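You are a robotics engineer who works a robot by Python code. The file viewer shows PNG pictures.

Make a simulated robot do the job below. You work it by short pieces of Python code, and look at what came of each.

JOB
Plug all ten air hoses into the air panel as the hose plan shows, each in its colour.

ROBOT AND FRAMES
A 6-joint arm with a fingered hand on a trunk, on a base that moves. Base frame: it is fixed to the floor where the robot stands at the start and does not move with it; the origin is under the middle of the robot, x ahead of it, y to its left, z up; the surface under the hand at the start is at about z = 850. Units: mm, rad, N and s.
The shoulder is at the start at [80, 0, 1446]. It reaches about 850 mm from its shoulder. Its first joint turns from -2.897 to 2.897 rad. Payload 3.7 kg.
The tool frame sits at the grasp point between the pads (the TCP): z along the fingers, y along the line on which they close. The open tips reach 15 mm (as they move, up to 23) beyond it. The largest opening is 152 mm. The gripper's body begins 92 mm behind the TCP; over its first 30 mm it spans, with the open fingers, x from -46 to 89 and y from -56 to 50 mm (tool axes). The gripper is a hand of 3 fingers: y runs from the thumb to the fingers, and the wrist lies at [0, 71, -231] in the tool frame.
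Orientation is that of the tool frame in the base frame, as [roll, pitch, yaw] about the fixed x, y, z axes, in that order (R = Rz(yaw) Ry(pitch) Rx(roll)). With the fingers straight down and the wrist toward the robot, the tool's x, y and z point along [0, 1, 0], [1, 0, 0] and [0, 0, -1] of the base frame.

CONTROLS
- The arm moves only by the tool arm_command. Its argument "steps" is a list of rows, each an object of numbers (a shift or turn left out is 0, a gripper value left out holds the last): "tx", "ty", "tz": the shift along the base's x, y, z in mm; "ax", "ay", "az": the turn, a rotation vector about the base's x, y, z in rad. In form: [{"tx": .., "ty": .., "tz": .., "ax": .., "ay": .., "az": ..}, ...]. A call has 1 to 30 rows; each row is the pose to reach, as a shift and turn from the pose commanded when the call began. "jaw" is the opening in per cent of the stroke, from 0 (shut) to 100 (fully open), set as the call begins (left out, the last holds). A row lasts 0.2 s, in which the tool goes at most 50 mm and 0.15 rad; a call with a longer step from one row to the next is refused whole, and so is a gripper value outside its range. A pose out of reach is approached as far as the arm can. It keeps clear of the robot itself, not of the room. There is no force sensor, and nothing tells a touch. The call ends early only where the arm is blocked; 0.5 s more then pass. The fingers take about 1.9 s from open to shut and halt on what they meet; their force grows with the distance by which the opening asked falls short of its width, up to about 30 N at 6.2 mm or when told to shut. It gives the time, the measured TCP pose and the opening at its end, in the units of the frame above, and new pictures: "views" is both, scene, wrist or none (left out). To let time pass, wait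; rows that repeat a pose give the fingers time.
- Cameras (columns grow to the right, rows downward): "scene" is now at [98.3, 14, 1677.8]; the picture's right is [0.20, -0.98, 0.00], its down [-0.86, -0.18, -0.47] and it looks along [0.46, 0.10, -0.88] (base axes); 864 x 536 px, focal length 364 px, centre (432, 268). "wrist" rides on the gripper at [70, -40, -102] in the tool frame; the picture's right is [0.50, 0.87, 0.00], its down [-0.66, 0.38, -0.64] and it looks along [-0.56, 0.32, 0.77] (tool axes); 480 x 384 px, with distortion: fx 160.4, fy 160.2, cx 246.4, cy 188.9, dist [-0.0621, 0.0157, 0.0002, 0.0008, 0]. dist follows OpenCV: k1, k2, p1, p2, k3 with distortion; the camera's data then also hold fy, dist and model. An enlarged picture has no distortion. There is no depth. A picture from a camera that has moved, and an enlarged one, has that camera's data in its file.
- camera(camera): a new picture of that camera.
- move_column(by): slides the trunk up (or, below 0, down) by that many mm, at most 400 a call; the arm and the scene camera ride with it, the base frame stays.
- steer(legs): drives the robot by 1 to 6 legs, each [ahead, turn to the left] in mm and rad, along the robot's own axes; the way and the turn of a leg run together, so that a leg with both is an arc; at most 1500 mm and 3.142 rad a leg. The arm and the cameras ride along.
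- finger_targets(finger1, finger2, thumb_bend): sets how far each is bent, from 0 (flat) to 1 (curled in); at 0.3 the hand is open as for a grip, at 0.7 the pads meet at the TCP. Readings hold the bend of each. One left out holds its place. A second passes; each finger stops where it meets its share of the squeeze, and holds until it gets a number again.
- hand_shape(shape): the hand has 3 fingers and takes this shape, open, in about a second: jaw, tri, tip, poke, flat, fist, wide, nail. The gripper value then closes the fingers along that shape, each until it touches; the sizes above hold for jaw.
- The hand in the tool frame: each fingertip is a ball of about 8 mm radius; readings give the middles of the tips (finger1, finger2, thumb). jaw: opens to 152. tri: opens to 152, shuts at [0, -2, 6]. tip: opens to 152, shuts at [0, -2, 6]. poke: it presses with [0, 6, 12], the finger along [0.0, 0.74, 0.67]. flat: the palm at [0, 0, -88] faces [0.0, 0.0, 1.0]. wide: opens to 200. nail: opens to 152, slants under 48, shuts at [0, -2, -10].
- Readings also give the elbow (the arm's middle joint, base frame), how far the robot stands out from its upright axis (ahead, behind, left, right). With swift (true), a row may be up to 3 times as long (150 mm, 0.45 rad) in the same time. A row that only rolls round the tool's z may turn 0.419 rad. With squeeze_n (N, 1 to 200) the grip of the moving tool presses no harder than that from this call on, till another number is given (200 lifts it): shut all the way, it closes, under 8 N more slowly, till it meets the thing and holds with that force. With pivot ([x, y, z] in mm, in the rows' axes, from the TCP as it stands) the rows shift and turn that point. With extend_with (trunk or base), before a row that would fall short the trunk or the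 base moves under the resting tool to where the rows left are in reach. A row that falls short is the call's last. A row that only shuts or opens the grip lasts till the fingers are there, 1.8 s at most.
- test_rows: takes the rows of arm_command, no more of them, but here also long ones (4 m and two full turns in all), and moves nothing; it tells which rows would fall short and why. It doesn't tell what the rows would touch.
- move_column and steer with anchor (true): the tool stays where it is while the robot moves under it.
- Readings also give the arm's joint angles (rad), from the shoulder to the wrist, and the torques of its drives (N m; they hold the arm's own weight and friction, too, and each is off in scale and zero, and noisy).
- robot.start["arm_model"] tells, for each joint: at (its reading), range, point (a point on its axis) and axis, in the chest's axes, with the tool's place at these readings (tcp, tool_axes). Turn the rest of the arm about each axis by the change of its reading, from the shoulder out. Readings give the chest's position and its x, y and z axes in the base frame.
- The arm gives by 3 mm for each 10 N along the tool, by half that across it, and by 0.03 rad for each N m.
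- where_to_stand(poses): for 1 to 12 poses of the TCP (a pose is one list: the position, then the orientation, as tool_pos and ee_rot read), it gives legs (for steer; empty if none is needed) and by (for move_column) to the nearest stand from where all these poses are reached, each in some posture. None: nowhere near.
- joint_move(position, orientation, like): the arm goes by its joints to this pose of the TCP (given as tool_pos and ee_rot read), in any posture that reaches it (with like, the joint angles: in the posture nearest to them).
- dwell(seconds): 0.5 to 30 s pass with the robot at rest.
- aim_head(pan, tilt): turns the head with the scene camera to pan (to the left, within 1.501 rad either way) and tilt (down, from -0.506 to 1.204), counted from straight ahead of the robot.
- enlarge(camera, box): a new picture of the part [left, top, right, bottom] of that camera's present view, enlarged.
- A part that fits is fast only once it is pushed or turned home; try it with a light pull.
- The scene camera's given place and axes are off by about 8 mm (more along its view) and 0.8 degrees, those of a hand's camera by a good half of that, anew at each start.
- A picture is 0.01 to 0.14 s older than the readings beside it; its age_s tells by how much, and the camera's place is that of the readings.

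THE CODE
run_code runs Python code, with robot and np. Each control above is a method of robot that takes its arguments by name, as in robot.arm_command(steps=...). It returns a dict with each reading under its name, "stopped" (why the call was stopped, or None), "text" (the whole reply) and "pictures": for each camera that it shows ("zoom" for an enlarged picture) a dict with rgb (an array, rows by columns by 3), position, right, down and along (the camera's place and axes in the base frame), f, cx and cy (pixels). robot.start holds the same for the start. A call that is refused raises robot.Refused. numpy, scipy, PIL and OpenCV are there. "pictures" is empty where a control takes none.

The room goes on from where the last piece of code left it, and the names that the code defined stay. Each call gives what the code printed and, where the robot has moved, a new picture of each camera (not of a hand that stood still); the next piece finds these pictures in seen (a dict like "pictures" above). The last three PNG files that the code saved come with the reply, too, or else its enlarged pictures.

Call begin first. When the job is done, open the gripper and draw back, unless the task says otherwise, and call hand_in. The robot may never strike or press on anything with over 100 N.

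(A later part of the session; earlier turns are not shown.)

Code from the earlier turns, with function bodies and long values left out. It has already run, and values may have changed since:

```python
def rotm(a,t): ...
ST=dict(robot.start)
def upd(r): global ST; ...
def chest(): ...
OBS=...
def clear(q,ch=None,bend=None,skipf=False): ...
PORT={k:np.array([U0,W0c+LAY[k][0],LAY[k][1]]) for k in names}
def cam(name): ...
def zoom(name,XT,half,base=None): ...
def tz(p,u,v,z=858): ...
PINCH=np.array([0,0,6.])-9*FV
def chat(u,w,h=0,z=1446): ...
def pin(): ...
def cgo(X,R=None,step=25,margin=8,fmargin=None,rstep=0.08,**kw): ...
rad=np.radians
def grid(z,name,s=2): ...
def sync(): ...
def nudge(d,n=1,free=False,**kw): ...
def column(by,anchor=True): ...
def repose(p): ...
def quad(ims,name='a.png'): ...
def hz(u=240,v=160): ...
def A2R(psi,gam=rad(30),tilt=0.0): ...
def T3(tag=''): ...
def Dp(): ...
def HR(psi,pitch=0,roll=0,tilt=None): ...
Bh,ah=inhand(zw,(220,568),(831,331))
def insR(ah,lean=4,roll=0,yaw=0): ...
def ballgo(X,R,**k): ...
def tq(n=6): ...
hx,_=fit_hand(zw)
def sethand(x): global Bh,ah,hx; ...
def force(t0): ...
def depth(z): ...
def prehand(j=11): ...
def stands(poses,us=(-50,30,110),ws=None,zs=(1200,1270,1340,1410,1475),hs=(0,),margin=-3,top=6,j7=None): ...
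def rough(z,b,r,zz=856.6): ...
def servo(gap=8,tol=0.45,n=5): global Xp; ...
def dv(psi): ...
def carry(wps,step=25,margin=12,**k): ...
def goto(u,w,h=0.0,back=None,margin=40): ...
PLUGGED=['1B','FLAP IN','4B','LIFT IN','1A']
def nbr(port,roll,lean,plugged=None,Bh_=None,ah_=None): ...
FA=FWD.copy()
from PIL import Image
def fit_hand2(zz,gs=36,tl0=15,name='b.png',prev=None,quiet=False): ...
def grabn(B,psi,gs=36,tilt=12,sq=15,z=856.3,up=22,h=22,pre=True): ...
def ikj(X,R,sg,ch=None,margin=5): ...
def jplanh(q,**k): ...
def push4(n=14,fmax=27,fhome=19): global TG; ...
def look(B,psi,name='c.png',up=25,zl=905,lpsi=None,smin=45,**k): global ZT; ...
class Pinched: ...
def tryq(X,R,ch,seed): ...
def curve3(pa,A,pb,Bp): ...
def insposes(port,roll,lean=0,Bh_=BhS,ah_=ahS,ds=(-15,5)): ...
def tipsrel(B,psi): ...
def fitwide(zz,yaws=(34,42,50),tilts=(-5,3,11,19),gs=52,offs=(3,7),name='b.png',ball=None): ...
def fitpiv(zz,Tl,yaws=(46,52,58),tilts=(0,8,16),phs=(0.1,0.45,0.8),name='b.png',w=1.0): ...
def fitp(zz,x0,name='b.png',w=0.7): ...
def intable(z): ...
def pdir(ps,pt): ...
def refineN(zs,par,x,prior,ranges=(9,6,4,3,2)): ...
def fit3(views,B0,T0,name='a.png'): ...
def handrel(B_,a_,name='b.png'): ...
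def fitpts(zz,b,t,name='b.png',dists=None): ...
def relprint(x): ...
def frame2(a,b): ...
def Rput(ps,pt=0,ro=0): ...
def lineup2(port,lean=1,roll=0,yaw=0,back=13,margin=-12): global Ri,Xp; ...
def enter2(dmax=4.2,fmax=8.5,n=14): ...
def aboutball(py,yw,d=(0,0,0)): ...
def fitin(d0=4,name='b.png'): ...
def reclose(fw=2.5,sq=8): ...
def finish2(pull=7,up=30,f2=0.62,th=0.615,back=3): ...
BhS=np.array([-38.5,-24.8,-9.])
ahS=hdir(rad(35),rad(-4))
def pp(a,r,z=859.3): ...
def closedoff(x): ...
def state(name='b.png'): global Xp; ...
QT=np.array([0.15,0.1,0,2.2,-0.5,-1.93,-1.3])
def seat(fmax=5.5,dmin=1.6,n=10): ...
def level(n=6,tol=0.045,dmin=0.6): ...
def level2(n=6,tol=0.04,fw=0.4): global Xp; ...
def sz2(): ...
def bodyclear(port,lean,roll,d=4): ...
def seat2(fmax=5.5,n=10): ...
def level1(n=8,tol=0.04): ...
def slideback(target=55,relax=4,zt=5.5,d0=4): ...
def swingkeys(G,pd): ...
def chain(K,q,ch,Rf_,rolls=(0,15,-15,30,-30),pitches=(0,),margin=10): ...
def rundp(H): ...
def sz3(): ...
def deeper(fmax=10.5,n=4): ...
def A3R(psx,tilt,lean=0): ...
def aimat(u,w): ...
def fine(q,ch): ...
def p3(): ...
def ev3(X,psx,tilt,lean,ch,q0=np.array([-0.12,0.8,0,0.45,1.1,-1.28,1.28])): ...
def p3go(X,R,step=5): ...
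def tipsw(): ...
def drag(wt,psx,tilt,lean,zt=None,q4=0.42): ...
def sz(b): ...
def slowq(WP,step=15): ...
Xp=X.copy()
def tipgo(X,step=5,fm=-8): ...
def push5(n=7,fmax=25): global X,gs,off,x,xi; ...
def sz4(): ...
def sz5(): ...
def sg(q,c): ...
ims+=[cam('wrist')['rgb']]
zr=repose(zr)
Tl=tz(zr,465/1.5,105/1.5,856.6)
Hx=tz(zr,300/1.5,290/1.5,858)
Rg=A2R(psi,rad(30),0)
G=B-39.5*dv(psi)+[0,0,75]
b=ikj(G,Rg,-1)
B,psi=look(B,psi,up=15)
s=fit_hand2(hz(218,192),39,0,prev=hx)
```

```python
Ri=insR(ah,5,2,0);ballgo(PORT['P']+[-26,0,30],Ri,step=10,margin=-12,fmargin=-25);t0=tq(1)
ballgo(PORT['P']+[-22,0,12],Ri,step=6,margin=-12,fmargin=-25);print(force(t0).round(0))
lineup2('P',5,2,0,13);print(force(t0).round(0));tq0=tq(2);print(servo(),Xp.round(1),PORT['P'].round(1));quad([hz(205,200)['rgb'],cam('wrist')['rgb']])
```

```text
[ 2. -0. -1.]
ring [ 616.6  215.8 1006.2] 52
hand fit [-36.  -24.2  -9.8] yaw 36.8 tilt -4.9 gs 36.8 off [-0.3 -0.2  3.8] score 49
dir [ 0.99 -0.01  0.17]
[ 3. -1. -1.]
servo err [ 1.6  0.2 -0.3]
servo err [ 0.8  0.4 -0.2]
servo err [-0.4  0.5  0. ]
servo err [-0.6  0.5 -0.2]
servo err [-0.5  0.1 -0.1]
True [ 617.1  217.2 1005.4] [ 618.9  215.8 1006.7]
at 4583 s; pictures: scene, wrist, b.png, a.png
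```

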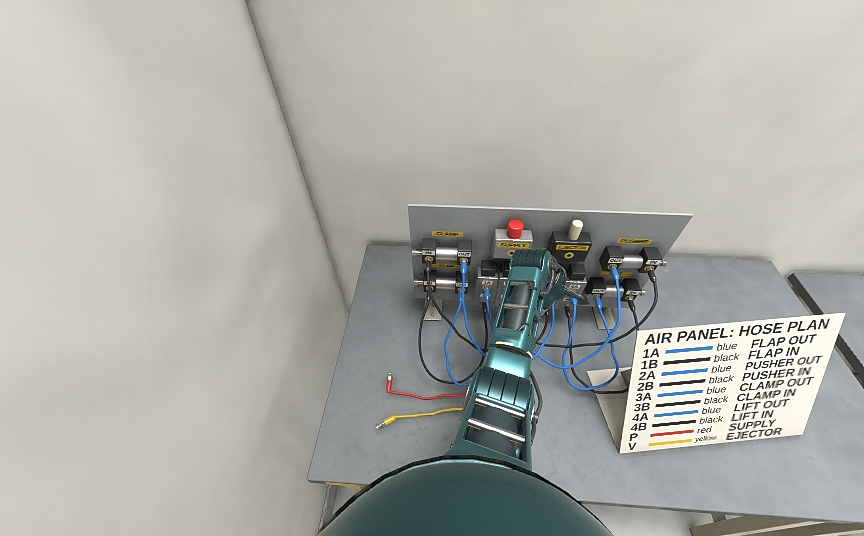

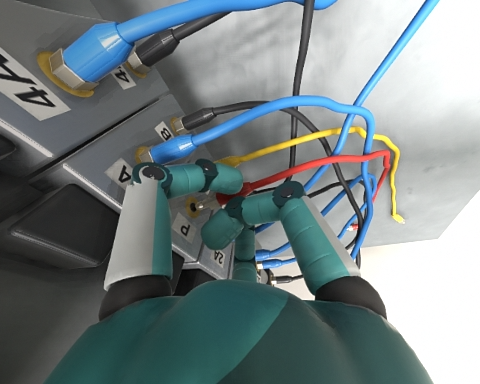

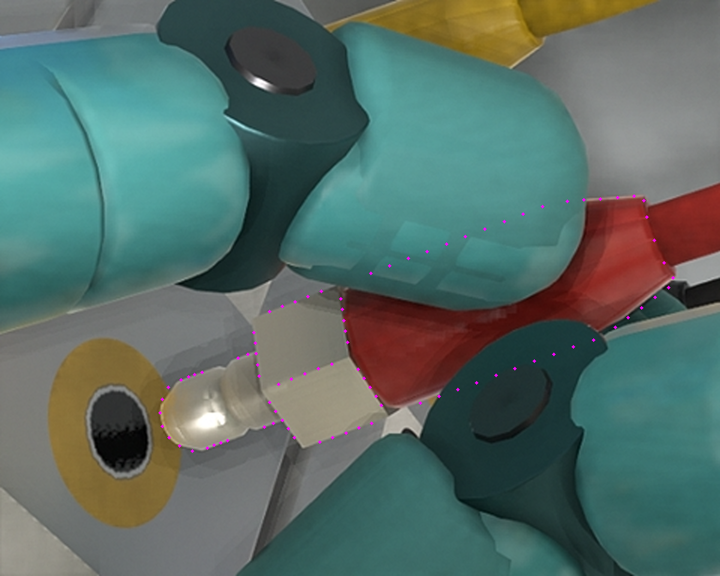

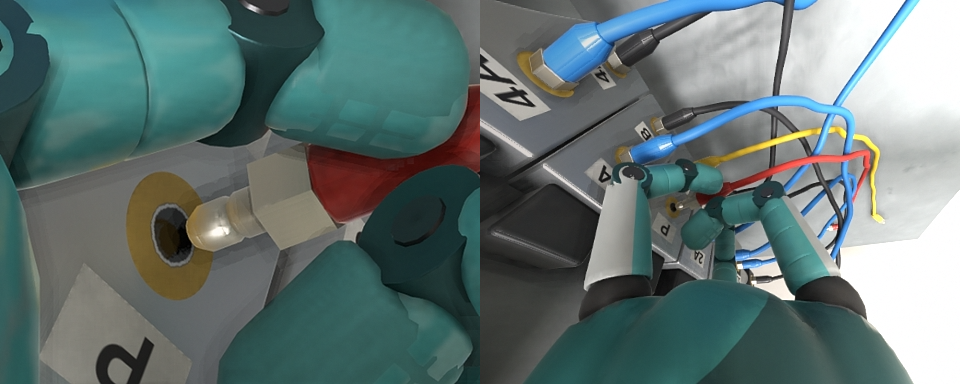

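```python
r=seat2();x,X,xi=level1()
```

```text
depth ([-3.5, 0.8, 0.1], 50) cmd [-1.5 -0.1 -0. ] dir [ 0.99 -0.    0.16] s 49 F [0. 0. 0.] D 23.8
depth ([-2.2, -1.0, 0.6], 53) cmd [-0.2 -1.4  0.7] dir [ 0.98 -0.04  0.19] s 47 F [1. 1. 1.] D 23.8
depth ([-1.8, -0.6, 0.2], 52) cmd [ 1.5 -1.1  0.5] dir [ 0.98 -0.05  0.19] s 47 F [4. 0. 1.] D 22.4
depth ([-1.3, -0.7, 0.5], 53) cmd [ 2.6 -1.7  0.8] dir [ 0.98 -0.08  0.21] s 47 F [ 6. -0.  1.] D 23.6
in [-0.69 -0.07  0.22  0.12] score 43 gs 36.5 lat 0.5 z 5.4 off(world) [ 1.2  0.5 -5.3] ring [ 3.9 -0.9  0.2] D 23.6
in [-0.07 -0.07  0.21  0.1 ] score 42 gs 36.9 lat 1.2 z 6.4 off(world) [ 1.4  1.2 -6.2] ring [ 4.  -1.1  0.7] D 23.6
[4. 0. 2.]
in [ 0.33 -0.07  0.2   0.1 ] score 38 gs 36.9 lat 1.7 z 6.9 off(world) [ 1.5  1.6 -6.8] ring [ 4.3 -1.6  1.6] D 23.6
[ 5. -0.  3.]
in [ 0.79 -0.05  0.14  0.08] score 33 gs 37.5 lat 2.2 z 7.5 off(world) [ 1.2  2.2 -7.4] ring [ 5.  -1.6  0.8] D 23.6
[5. 0. 2.]
in [ 1.81 -0.06  0.12  0.04] score 35 gs 38.3 lat 3.3 z 9.0 off(world) [ 1.2  3.3 -8.9] ring [ 5.4 -1.8  0.1] D 23.6
[ 5. -0.  3.]
in [ 1.96 -0.03  0.1   0.06] score 32 gs 38.5 lat 3.3 z 9.1 off(world) [ 1.   3.3 -9. ] ring [ 5.4 -1.6  0.9] D 23.6
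[ 6. -1.  2.]
in [ 2.41 -0.01  0.04  0.04] score 30 gs 38.7 lat 3.1 z 8.7 off(world) [ 0.4  3.1 -8.6] ring [ 4.9 -1.5  0.8] D 23.6
[ 8. -2.  1.]
at 4590 s; pictures: scene, wrist, b.png
```

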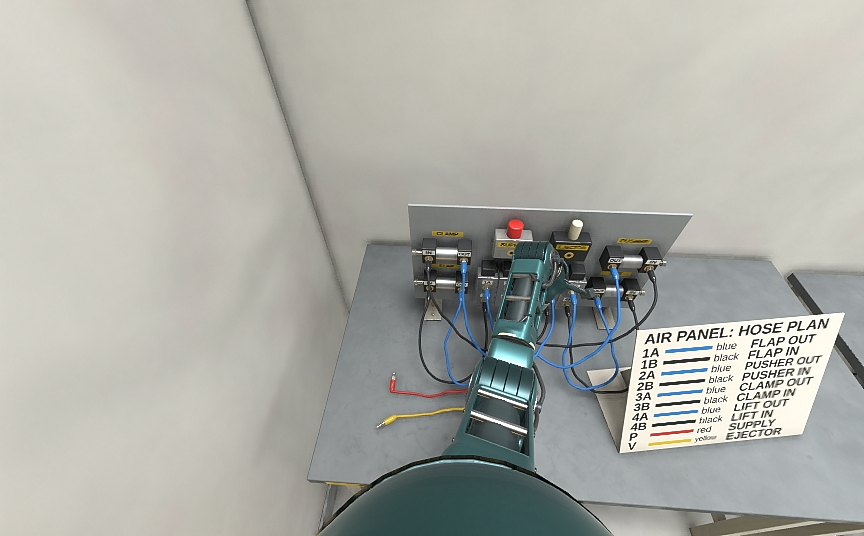

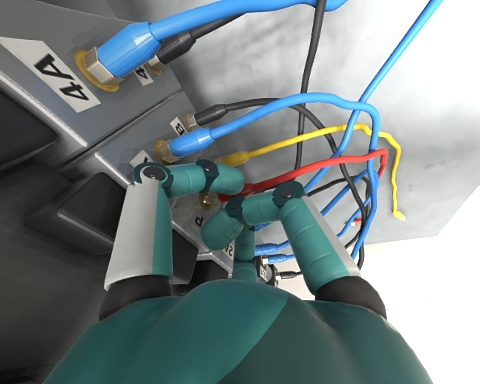

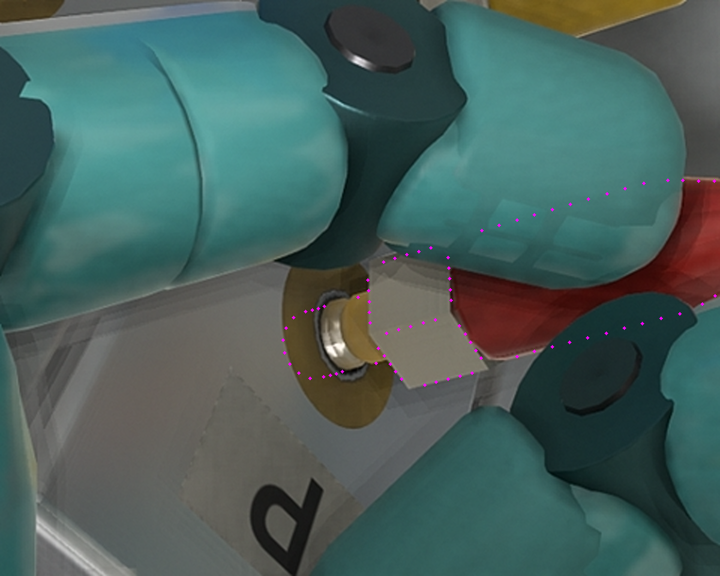

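```python
nudge([0.3,0,1.0]);x,X,xi,gs,off=fitin(3,'a.png');sethand(x);print(force(tq0).round(0))
xi=deeper(fmax=11.5);print(xi)
```

```text
in [ 2.66 -0.    0.03  0.03] score 31 gs 38.6 lat 2.8 z 8.3 off(world) [ 0.2  2.9 -8.2] ring [ 4.7 -1.6  1.7] D 23.6
[ 5. -0.  3.]
in [2.47 0.01 0.   0.07] score 29 gs 37.9 lat 1.8 z 6.8 off(world) [-0.   1.8 -6.8] ring [ 5.8 -2.   2.2] D 23.6
[ 8. -1.  2.]
in [2.94 0.01 0.02 0.03] score 30 gs 38.0 lat 2.2 z 7.5 off(world) [ 0.1  2.3 -7.4] ring [ 7.3 -1.8  2.2] D 23.6
[10. -1.  2.]
in [3.29 0.   0.03 1.07] score 29 gs 38.0 lat 2.3 z 7.7 off(world) [ 0.2  2.3 -7.7] ring [ 8.9 -1.8  2.3] D 23.6
[12. -1.  2.]
[3.292 0.004 0.028 1.068]
at 4591 s; pictures: scene, wrist, a.png, c.png
```

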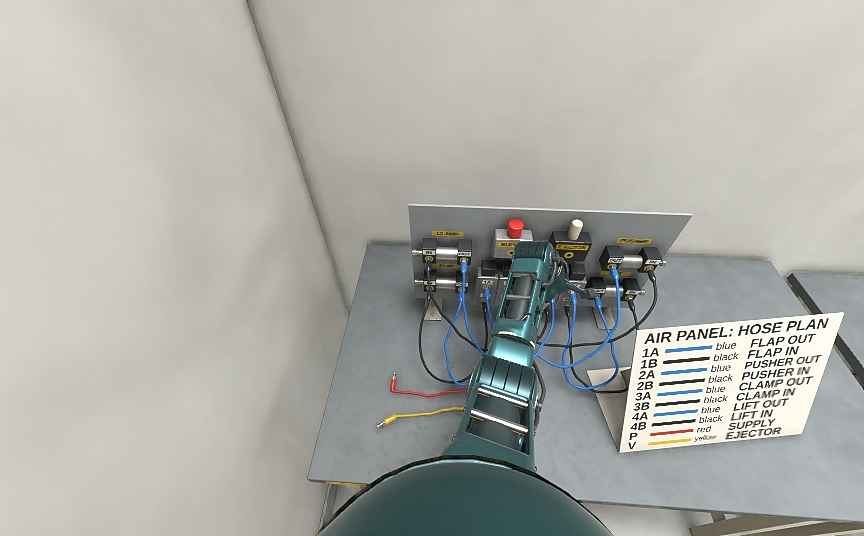

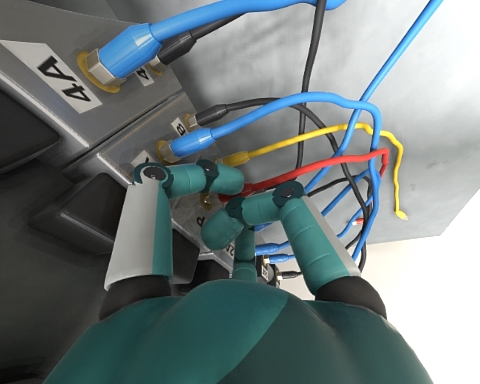

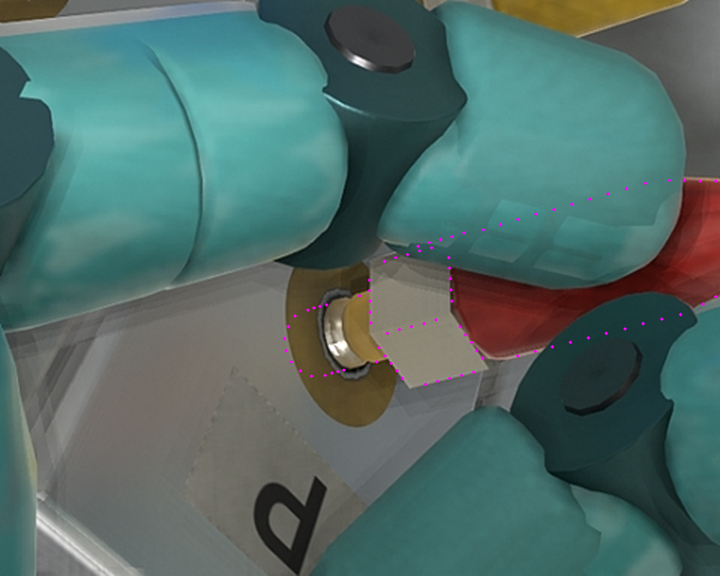

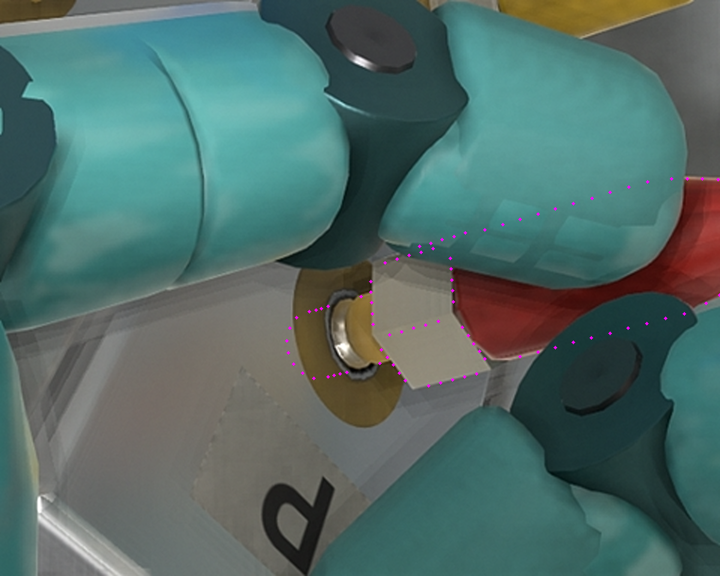

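```python
nudge([-5.5,0,-1],2);print(force(tq0).round(0))
X_,R_=pin();Rn=rotm(np.array([0,1.,0]),rad(-4))@R_;print(R_[:,2].round(2),Rn[:,2].round(2))
cgo(X_,Rn,step=2,rstep=0.025,margin=-12,fmargin=-25,free=False)
x,X,xi,gs,off=fitin(3,'a.png');sethand(x);print(force(tq0).round(0))
xi=deeper(fmax=11,n=4);print(xi)
```

```text
[ 5. -0.  2.]
[ 0.09  0.03 -1.  ] [ 0.16  0.03 -0.99]
in [ 3.61  0.03 -0.01  1.14] score 31 gs 38.5 lat 1.5 z 6.6 off(world) [-0.1  1.5 -6.7] ring [ 3.2 -1.8  0.8] D 23.6
[ 3. -1.  2.]
in [4.18 0.02 0.03 1.13] score 31 gs 38.3 lat 1.9 z 7.2 off(world) [ 0.1  1.9 -7.2] ring [ 4.4 -1.5  1.7] D 23.6
[ 7. -1.  1.]
in [4.11 0.03 0.03 1.13] score 30 gs 38.1 lat 1.8 z 7.1 off(world) [ 0.2  1.8 -7.1] ring [ 6.1 -1.3  2.1] D 23.6
[ 8. -1.  2.]
in [4.13 0.04 0.02 1.13] score 31 gs 37.5 lat 1.5 z 6.5 off(world) [ 0.1  1.6 -6.5] ring [ 7.2 -1.2  2.3] D 23.6
[10.  0.  3.]
in [4.33 0.04 0.03 1.13] score 30 gs 37.0 lat 1.3 z 6.0 off(world) [ 0.1  1.3 -6.1] ring [ 8.3 -1.6  2.8] D 23.6
[12. -0.  2.]
[4.333 0.037 0.025 1.135]
at 4595 s; pictures: scene, wrist, a.png, c.png
```

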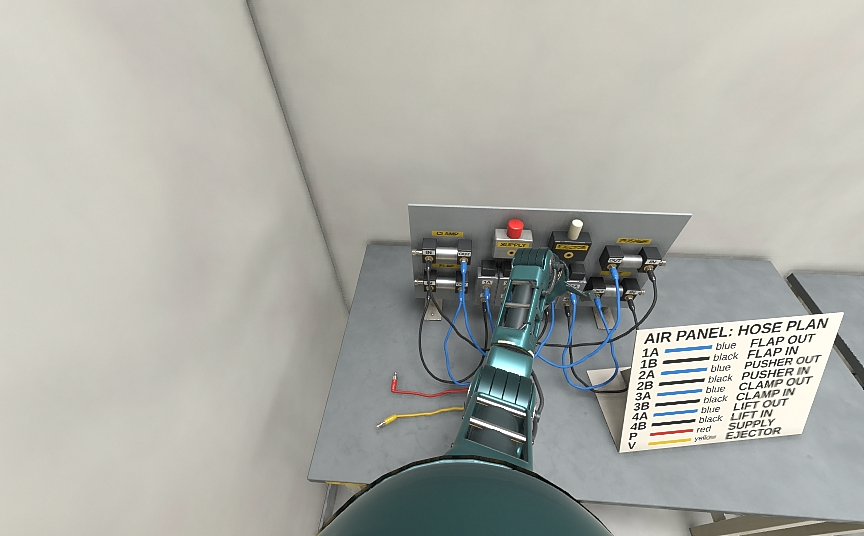

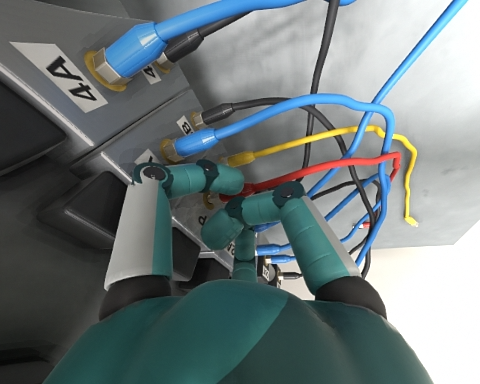

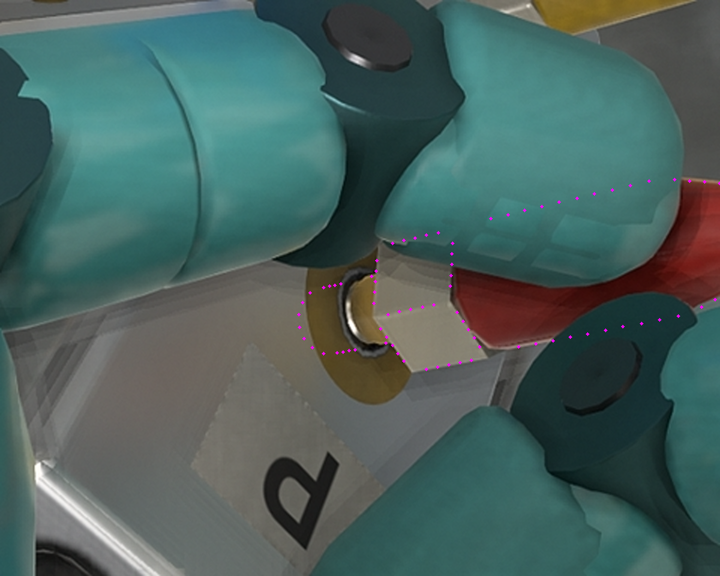

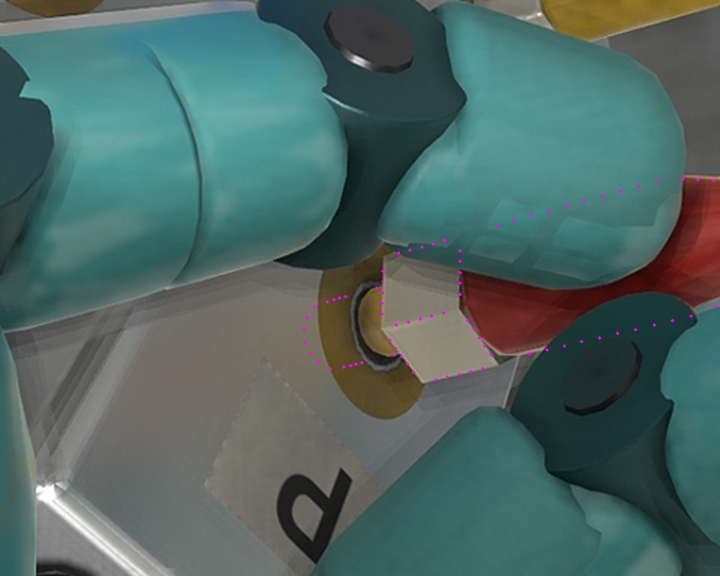

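```python
ok=slideback(relax=7,d0=xi[0],zt=5);print(ok);Image.fromarray(hz(250,185)['rgb']).save('c.png')
```

```text
in [4.46 0.03 0.01 1.13] score 29 gs 37.5 lat 1.8 z 6.4 off(world) [ 0.   1.7 -6.4] ring [ 1.8 -1.9  1.7] D 23.2
in [4.57 0.03 0.02 2.18] score 31 gs 38.2 lat 2.2 z 7.1 off(world) [ 0.1  2.  -7.1] ring [-0.5 -1.4  0.6] D 23.2
in [4.31 0.04 0.03 2.18] score 33 gs 38.4 lat 2.5 z 6.9 off(world) [ 0.2  2.4 -6.9] ring [-1.9 -1.4  0.6] D 24.6
in [4.17 0.04 0.04 2.19] score 33 gs 41.4 lat 2.3 z 6.7 off(world) [ 0.2  2.5 -6.7] ring [-2.  -1.  -0.2] D 24.4
in [4.   0.06 0.04 2.19] score 34 gs 47.9 lat 1.7 z 6.8 off(world) [ 0.2  1.7 -6.8] ring [ 1.  -0.8  0.4] D 22.4
in [3.84 0.06 0.03 2.18] score 38 gs 49.8 lat 0.9 z 7.0 off(world) [ 0.2  0.7 -7. ] ring [ 0.5 -0.7 -0.4] D 21.3
in [4.11 0.05 0.05 3.23] score 40 gs 53.6 lat 1.6 z 7.0 off(world) [ 0.3  1.4 -7. ] ring [ 0.3 -0.8 -0. ] D 20.3
in [3.8  0.06 0.06 4.28] score 43 gs 53.9 lat 1.2 z 6.3 off(world) [ 0.3  1.  -6.3] ring [-0.8 -0.6  0.4] D 20.3
in [3.78 0.07 0.07 4.29] score 44 gs 55.7 lat 0.9 z 6.0 off(world) [ 0.4  0.8 -6. ] ring [-0.4 -0.7  0.6] D 20.3
[-1. -0. -1.] [[-19.3, -10.9, -46.9], [-11.7, 7.2, -10.7], [-0.5, -9.7, -11.9]]
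True
at 4601 s; pictures: scene, wrist, a.png, b.png, c.png
```

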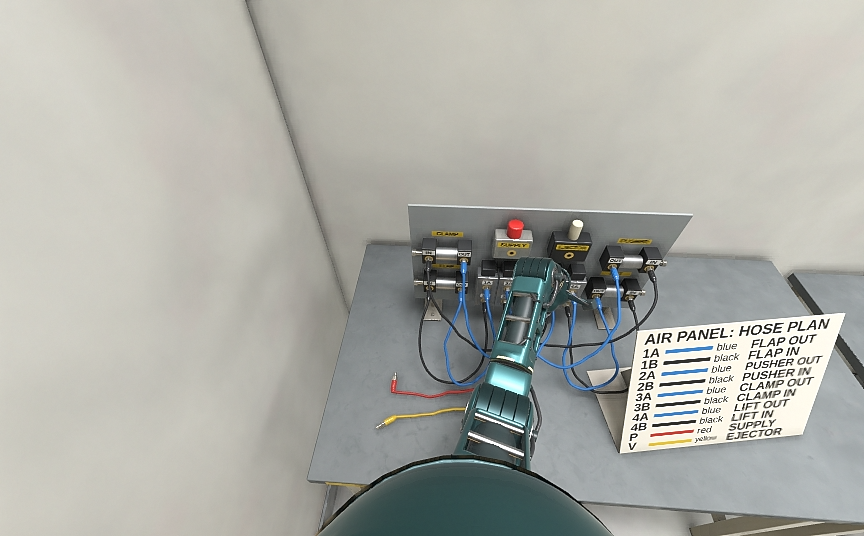

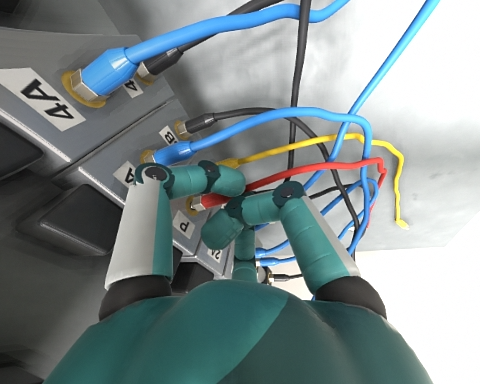

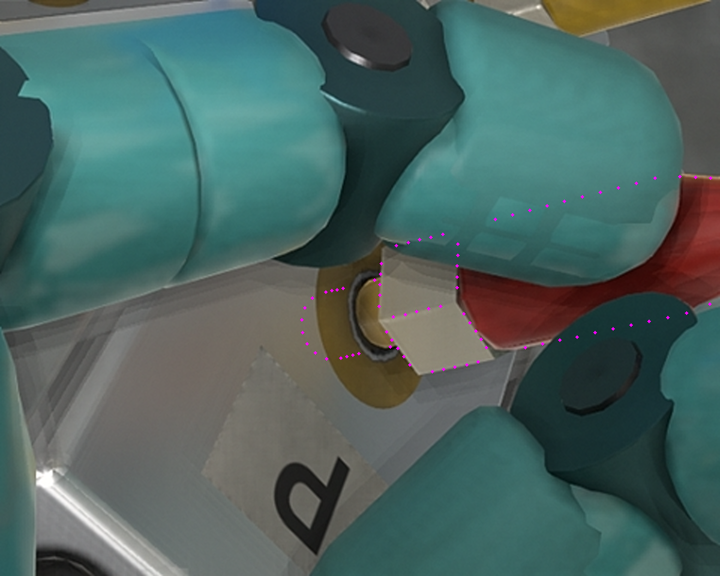

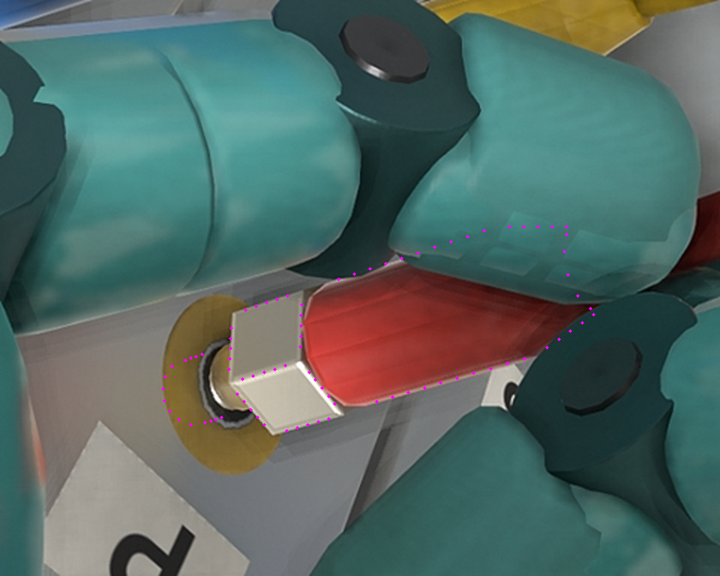

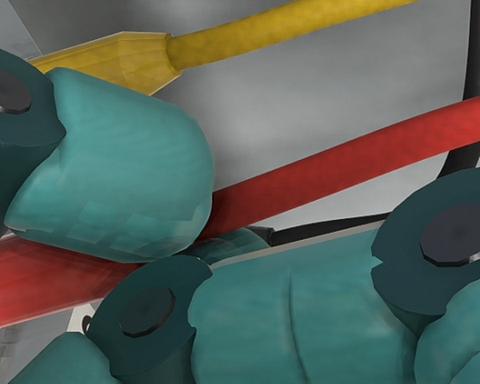

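```python
nudge([0,1.5,0.5]);reclose(fw=2,sq=10)
x,X,xi=level2(n=7,tol=0.045)
```

```text
17.0 4602.9 0.0 [0.85, 0.73, 0.63] [[-8.7, -4.7, -19.7], [-10.0, 6.3, -7.6], [-0.3, -7.7, -7.3]]
16.4 4605.3 28.9 [1.0, 0.72, 0.64] [[-18.9, -11.2, -47.3], [-10.0, 6.0, -6.7], [0.0, -7.0, -7.1]]
in [3.79 0.01 0.14 4.3 ] score 38 gs 56.5 lat 1.9 z 7.9 off(world) [ 1.1  2.  -7.8] ring [ 2.2 -0.8 -1.2] D 16.4
in [3.75 0.02 0.14 4.28] score 34 gs 56.5 lat 1.6 z 8.6 off(world) [ 1.2  1.7 -8.5] ring [ 2.7 -0.3 -0.2] D 16.4
[ 3.  1. -1.]
in [4.01 0.   0.14 5.25] score 37 gs 55.8 lat 1.8 z 9.7 off(world) [ 1.3  2.  -9.6] ring [ 2.9 -0.1  0.5] D 16.6
[ 4.  0. -1.]
in [ 3.9  -0.    0.13  5.25] score 35 gs 55.7 lat 1.7 z 9.8 off(world) [ 1.2  1.9 -9.6] ring [ 3.3 -0.5  1.3] D 16.6
[4. 1. 1.]
in [3.81 0.   0.09 5.31] score 33 gs 56.2 lat 2.3 z 8.7 off(world) [ 0.7  1.7 -8.6] ring [ 4.  -0.2  1.2] D 17.3
[3. 1. 2.]
in [ 4.31 -0.    0.03  4.28] score 29 gs 55.5 lat 2.0 z 7.1 off(world) [ 0.2  1.5 -7.1] ring [ 2.9 -0.5  1.4] D 17.3
[3. 1. 2.]
at 4608 s; pictures: scene, wrist, b.png
```

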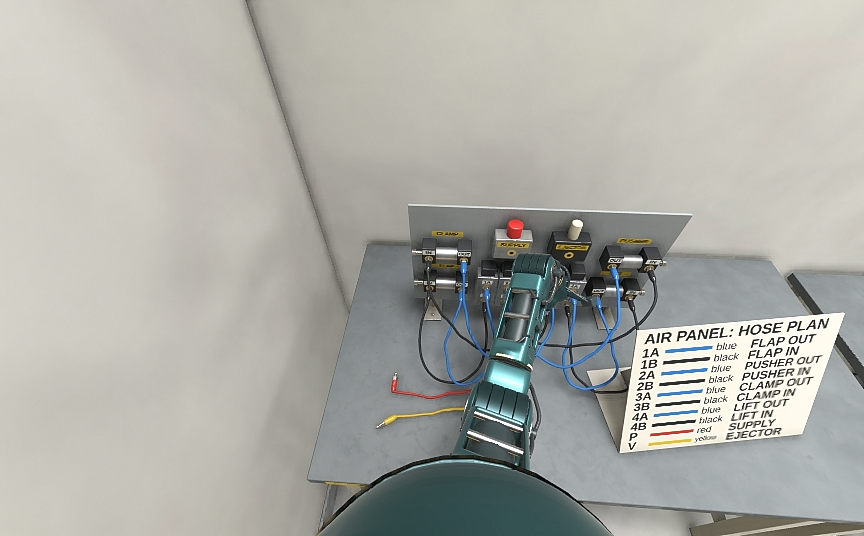

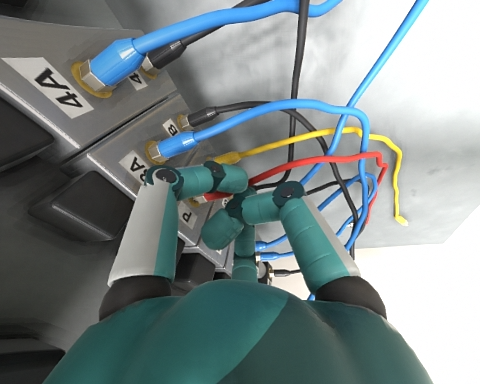

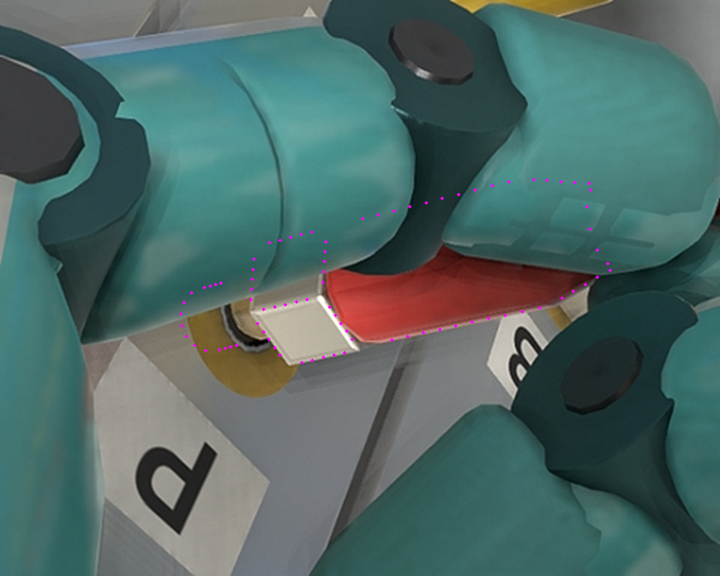

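```python
Xp=X.copy();ok=push4(n=12,fmax=25,fhome=17)
```

```text
6:[4.9, -0.1, 0.8]/27 F7 D17.3
8:[6.4, -0.4, 0.6]/27 F9 D17.3
10:[6.9, -0.2, 1.0]/26 F10 D17.3
12:[7.2, -0.3, 1.0]/26 F13 D17.3
14:[7.7, -0.8, 0.9]/25 F15 D17.3
16:[9.1, 0.3, 1.0]/24 F18 D17.3
18:[9.8, 0.0, 0.9]/24 F18 D17.3
home [-0.   1.2]
at 4612 s; pictures: scene, wrist, a.png
```

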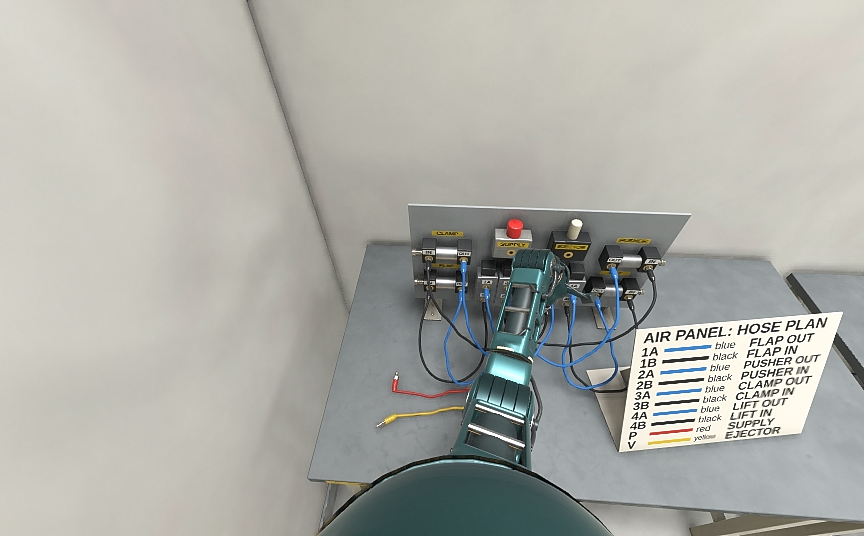

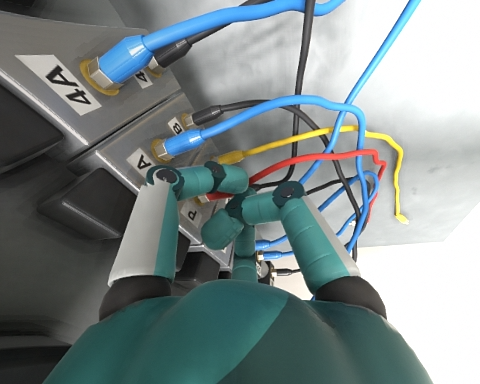

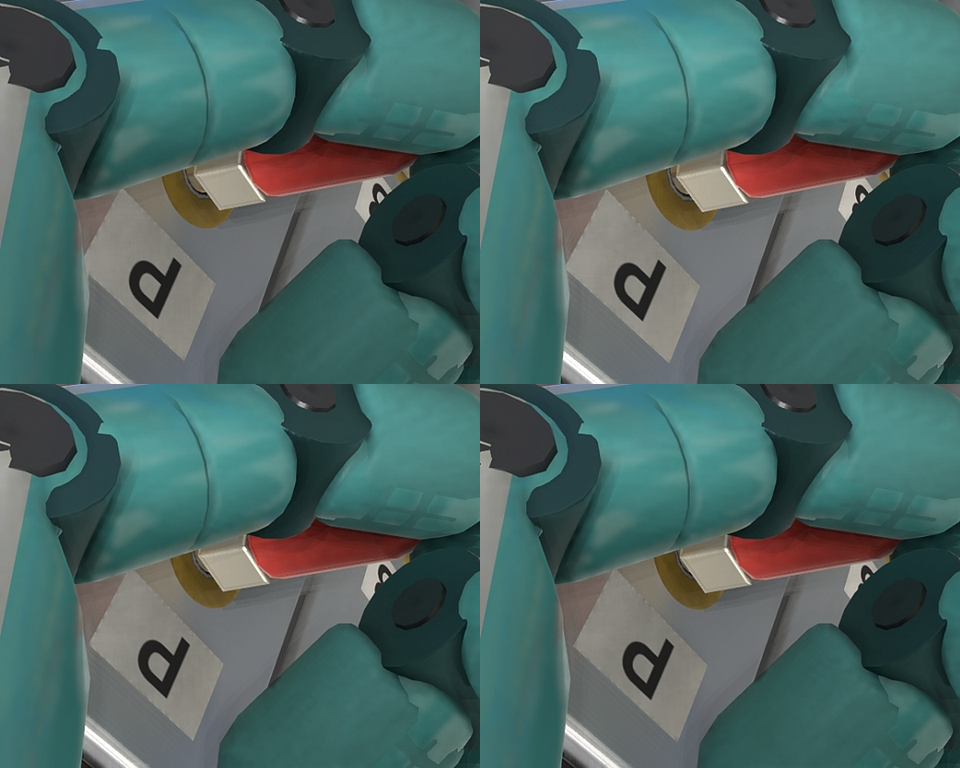

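```python
ims=[]
for i in range(4):
    nudge([1.6,0,0.2]);z=hz(205,200);ims.append(z['rgb']);F=force(tq0);r=depth(z);print(r,F.round(0),Dp())
    if np.linalg.norm(F)>24 or (r and r[0][0]>11.8): break
quad(ims)
```

```text
(array([11. , -1.5,  2.4]), 18) [14.  1.  2.] 17.3
(array([12.9,  0.1,  0.7]), 17) [18.  1.  1.] 17.4
at 4614 s; pictures: scene, wrist, a.png
```

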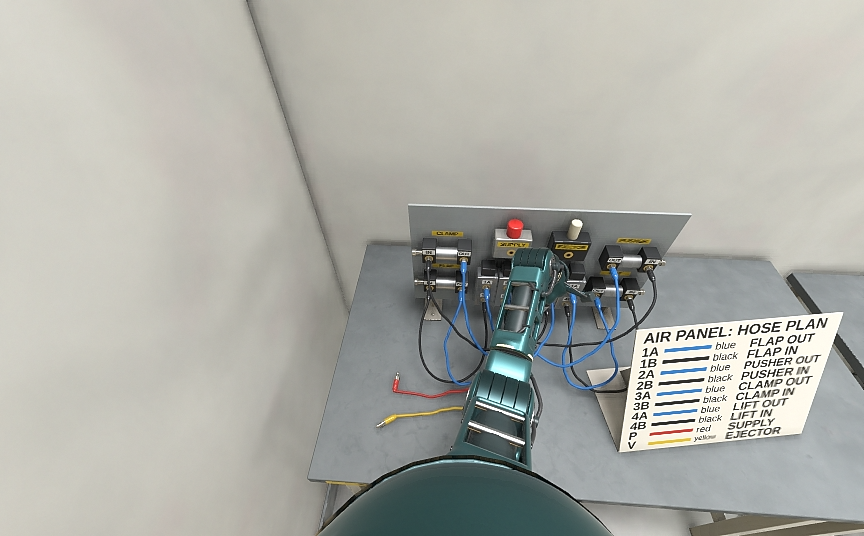

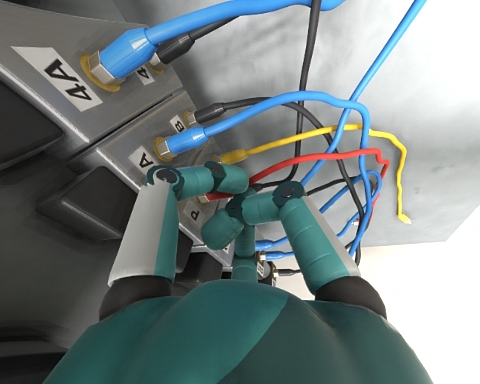

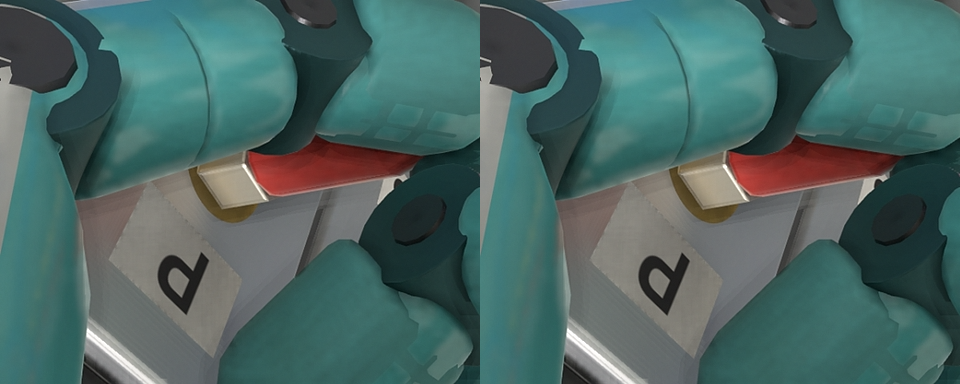

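```python
finish2(pull=9,f2=0.66,th=0.61)
```

```text
neutral (array([11.4,  0.5,  1.1]), 26) [5. 0. 1.]
pull 10.0 (array([8.1, 1.9, 1.4]), 24) [-3.  0. -1.] 17.4
21.3 [ 2. -2. -3.]
at 4621 s; pictures: scene, wrist, a.png
```

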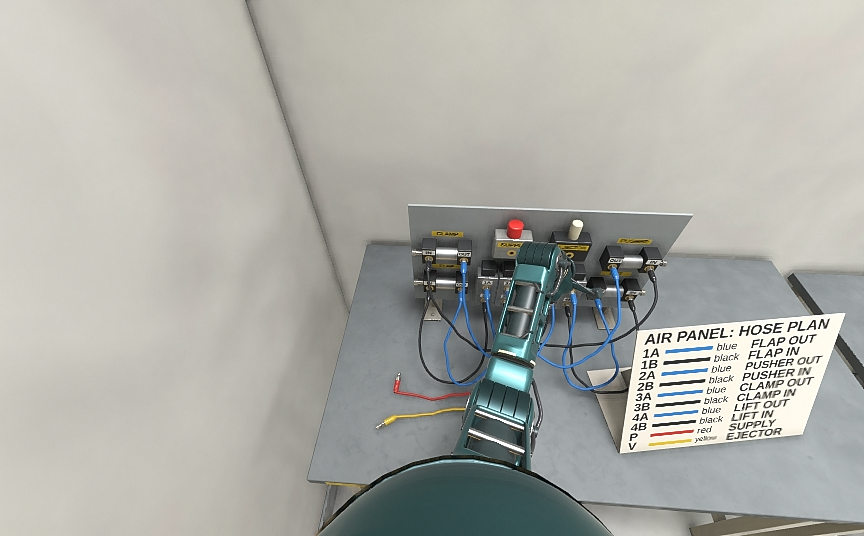

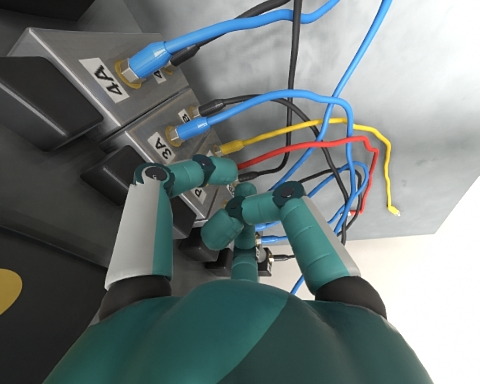

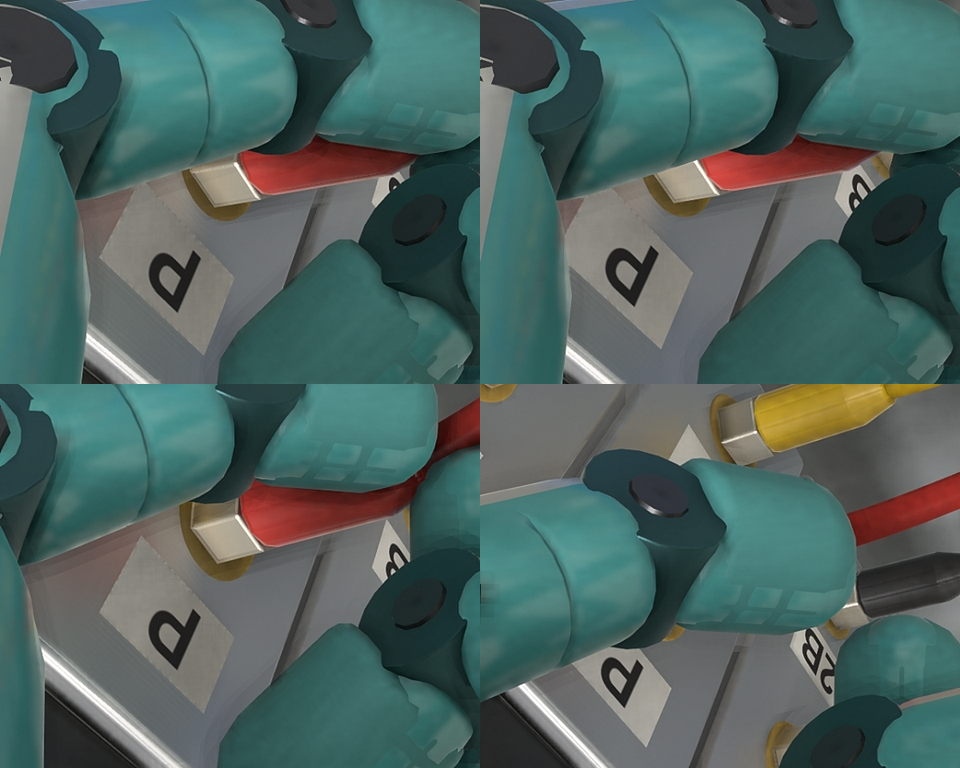

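```python
PLUGGED.append('P')
cgo(pin()[0]+[-45,0,60],HR(0,14,0),margin=-12,fmargin=-25)
z=zoom('scene',[410,500,870],85);ZS=z;grid(z,'b.png',1)
```

```text
at 4622 s; pictures: scene, wrist, b.png
```

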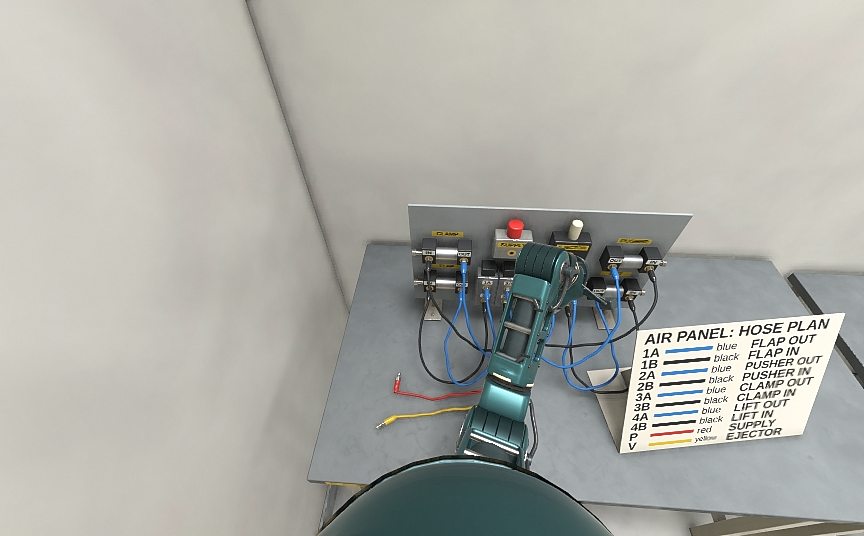

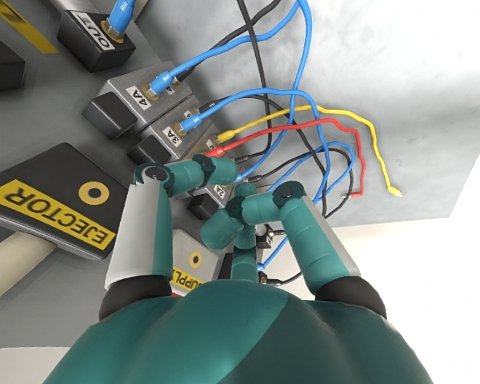

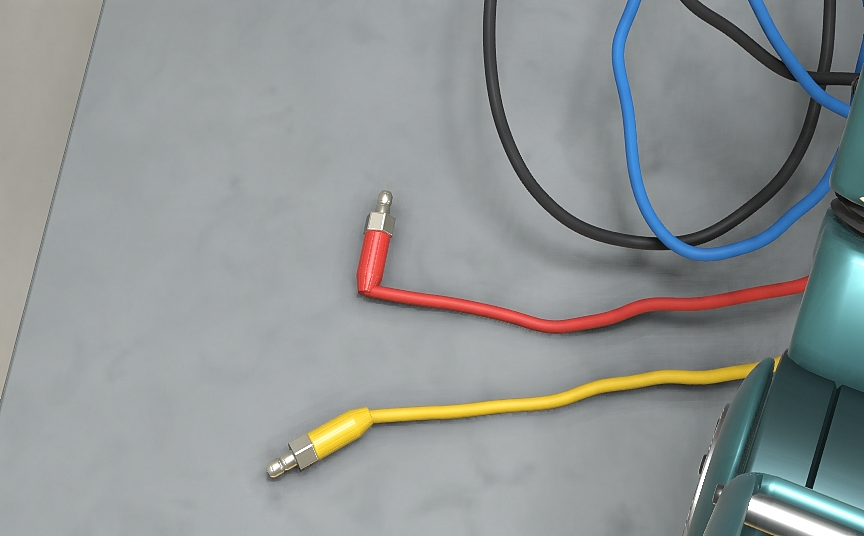

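```python
B,psi=rough(ZS,(385,200),(367,292));J=B-47.7*dv(psi);print(J.round(1))
for ps in (-3,25,55,80):
    R=HR(ps,0,0,0);G=J+22*dv(rad(ps));print(ps,(G+R@(np.array([70,-40,-102])-PINCH)).round())
print([tz(ZS,a,b,zz).round() for a,b,zz in ((490,60,945),(520,180,915),(580,232,900),(650,243,895),(720,255,905))])
poses=[(J+22*dv(psi),HR(-3,0,0,0)),(J+22*dv(rad(60)),HR(60,0,0,0)),(J+[0,0,60],HR(60,0,0,0))]+insposes('SUPPLY',0,-2,BhS,ahS,(-15,8))
with Pinched(): o=stands(poses,us=(-90,-50,-20,20),ws=(200,260,320,398),zs=(1430,1470),j7=-1,top=8,margin=-20)
for ln in (-6,-2,2,6):
    with Pinched():
        X_,R_=insposes('SUPPLY',0,ln,BhS,ahS,(4,))[0];q,e=tryq(X_,R_,chat(-20,260,0,1470),[0,0.7,0,1.4,-0.6,-1.8,-2.2]);print(ln,q.round(2),clear(q,chat(-20,260,0,1470),skipf=True),clear(q,chat(-20,260,0,1470)))
```

```text
rough [448.4 528.6 856.6] -3.3 46.7
[400.8 531.3 856.6]
-3 [372. 463. 949.]
25 [407. 457. 949.]
55 [443. 470. 949.]
80 [465. 494. 949.]
[array([481., 476., 945.]), array([436., 459., 915.]), array([419., 430., 900.]), array([418., 398., 895.]), array([410., 366., 905.])]
(0.32, -50, 398, 0, 1470, array([-0.5 ,  0.37,  0.  ,  1.  , -0.71, -1.44, -1.42]))
(0.31, -90, 320, 0, 1430, array([-0.61,  0.66,  0.  ,  0.64, -0.7 , -1.45, -1.29]))
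(0.28, -90, 398, 0, 1470, array([-0.46,  0.53,  0.  ,  0.72, -0.73, -1.32, -1.37]))
(0.28, -50, 320, 0, 1470, array([-0.66,  0.57,  0.  ,  0.64, -0.69, -1.41, -1.2 ]))
(0.28, -20, 398, 0, 1470, array([-0.54,  0.27,  0.  ,  1.15, -0.7 , -1.5 , -1.42]))
(0.27, -50, 398, 0, 1430, array([-0.5 ,  0.33,  0.  ,  1.22, -0.7 , -1.57, -1.53]))
(0.24, -90, 398, 0, 1430, array([-0.46,  0.46,  0.  ,  1.  , -0.7 , -1.48, -1.51]))
(0.2, -20, 320, 0, 1470, array([-0.7 ,  0.45,  0.  ,  0.86, -0.68, -1.52, -1.23]))
-6 [-0.15  0.79  0.    1.35 -0.62 -1.83 -2.32] (-15.6, 'parts2', 37) (-15.6, 'parts2', 37)
-2 [-0.15  0.73  0.    1.44 -0.63 -1.8  -2.31] (-9.0, 'parts2', 37) (-9.0, 'parts2', 37)
2 [-0.16  0.68  0.    1.52 -0.63 -1.77 -2.28] (-2.0, 'parts2', 37) (-2.0, 'parts2', 37)
6 [-0.16  0.63  0.    1.59 -0.64 -1.73 -2.26] (5.2, 'parts2', 37) (3.9, 'parts2', 30)
at 4622 s; pictures: none, as the robot has not moved
```

```python
print({k:v for k,v in OBS.items() if k.startswith(('parts','plate'))})
HB=[([400,-60,850],[619,490,1130]),([330,250,850],[420,600,880])]
cgo(pin()[0]+[-70,0,60],HR(0,22,0),margin=0,fmargin=-5)
b=ikj(np.array([400,560,960.]),HR(-3,0,0,0),-1);print(b);jplanh(b[1]);sync();prehand(14)
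z=zoom('scene',[635,216,1165],75);ZK=z;grid(z,'b.png',1.3)
```

```text
{'plate': ([660, -82, 850], [680, 521, 1245]), 'parts': ([618.9, np.float64(-84.16834050513185), 915], [690, np.float64(515.8316594948682), 1135]), 'parts2': ([618.9, 100, 1100], [690, 332, 1240])}
(0.17, array([-0.618,  0.306,  0.   ,  1.502, -0.721, -1.836, -1.625]))
34.0 4635.4 27.2 [1.0, 0.7, 0.56] [[-17.5, -10.5, -47.3], [-16.6, 10.5, -8.2], [0.1, -19.0, -10.4]]
at 4635 s; pictures: scene, wrist, b.png
```

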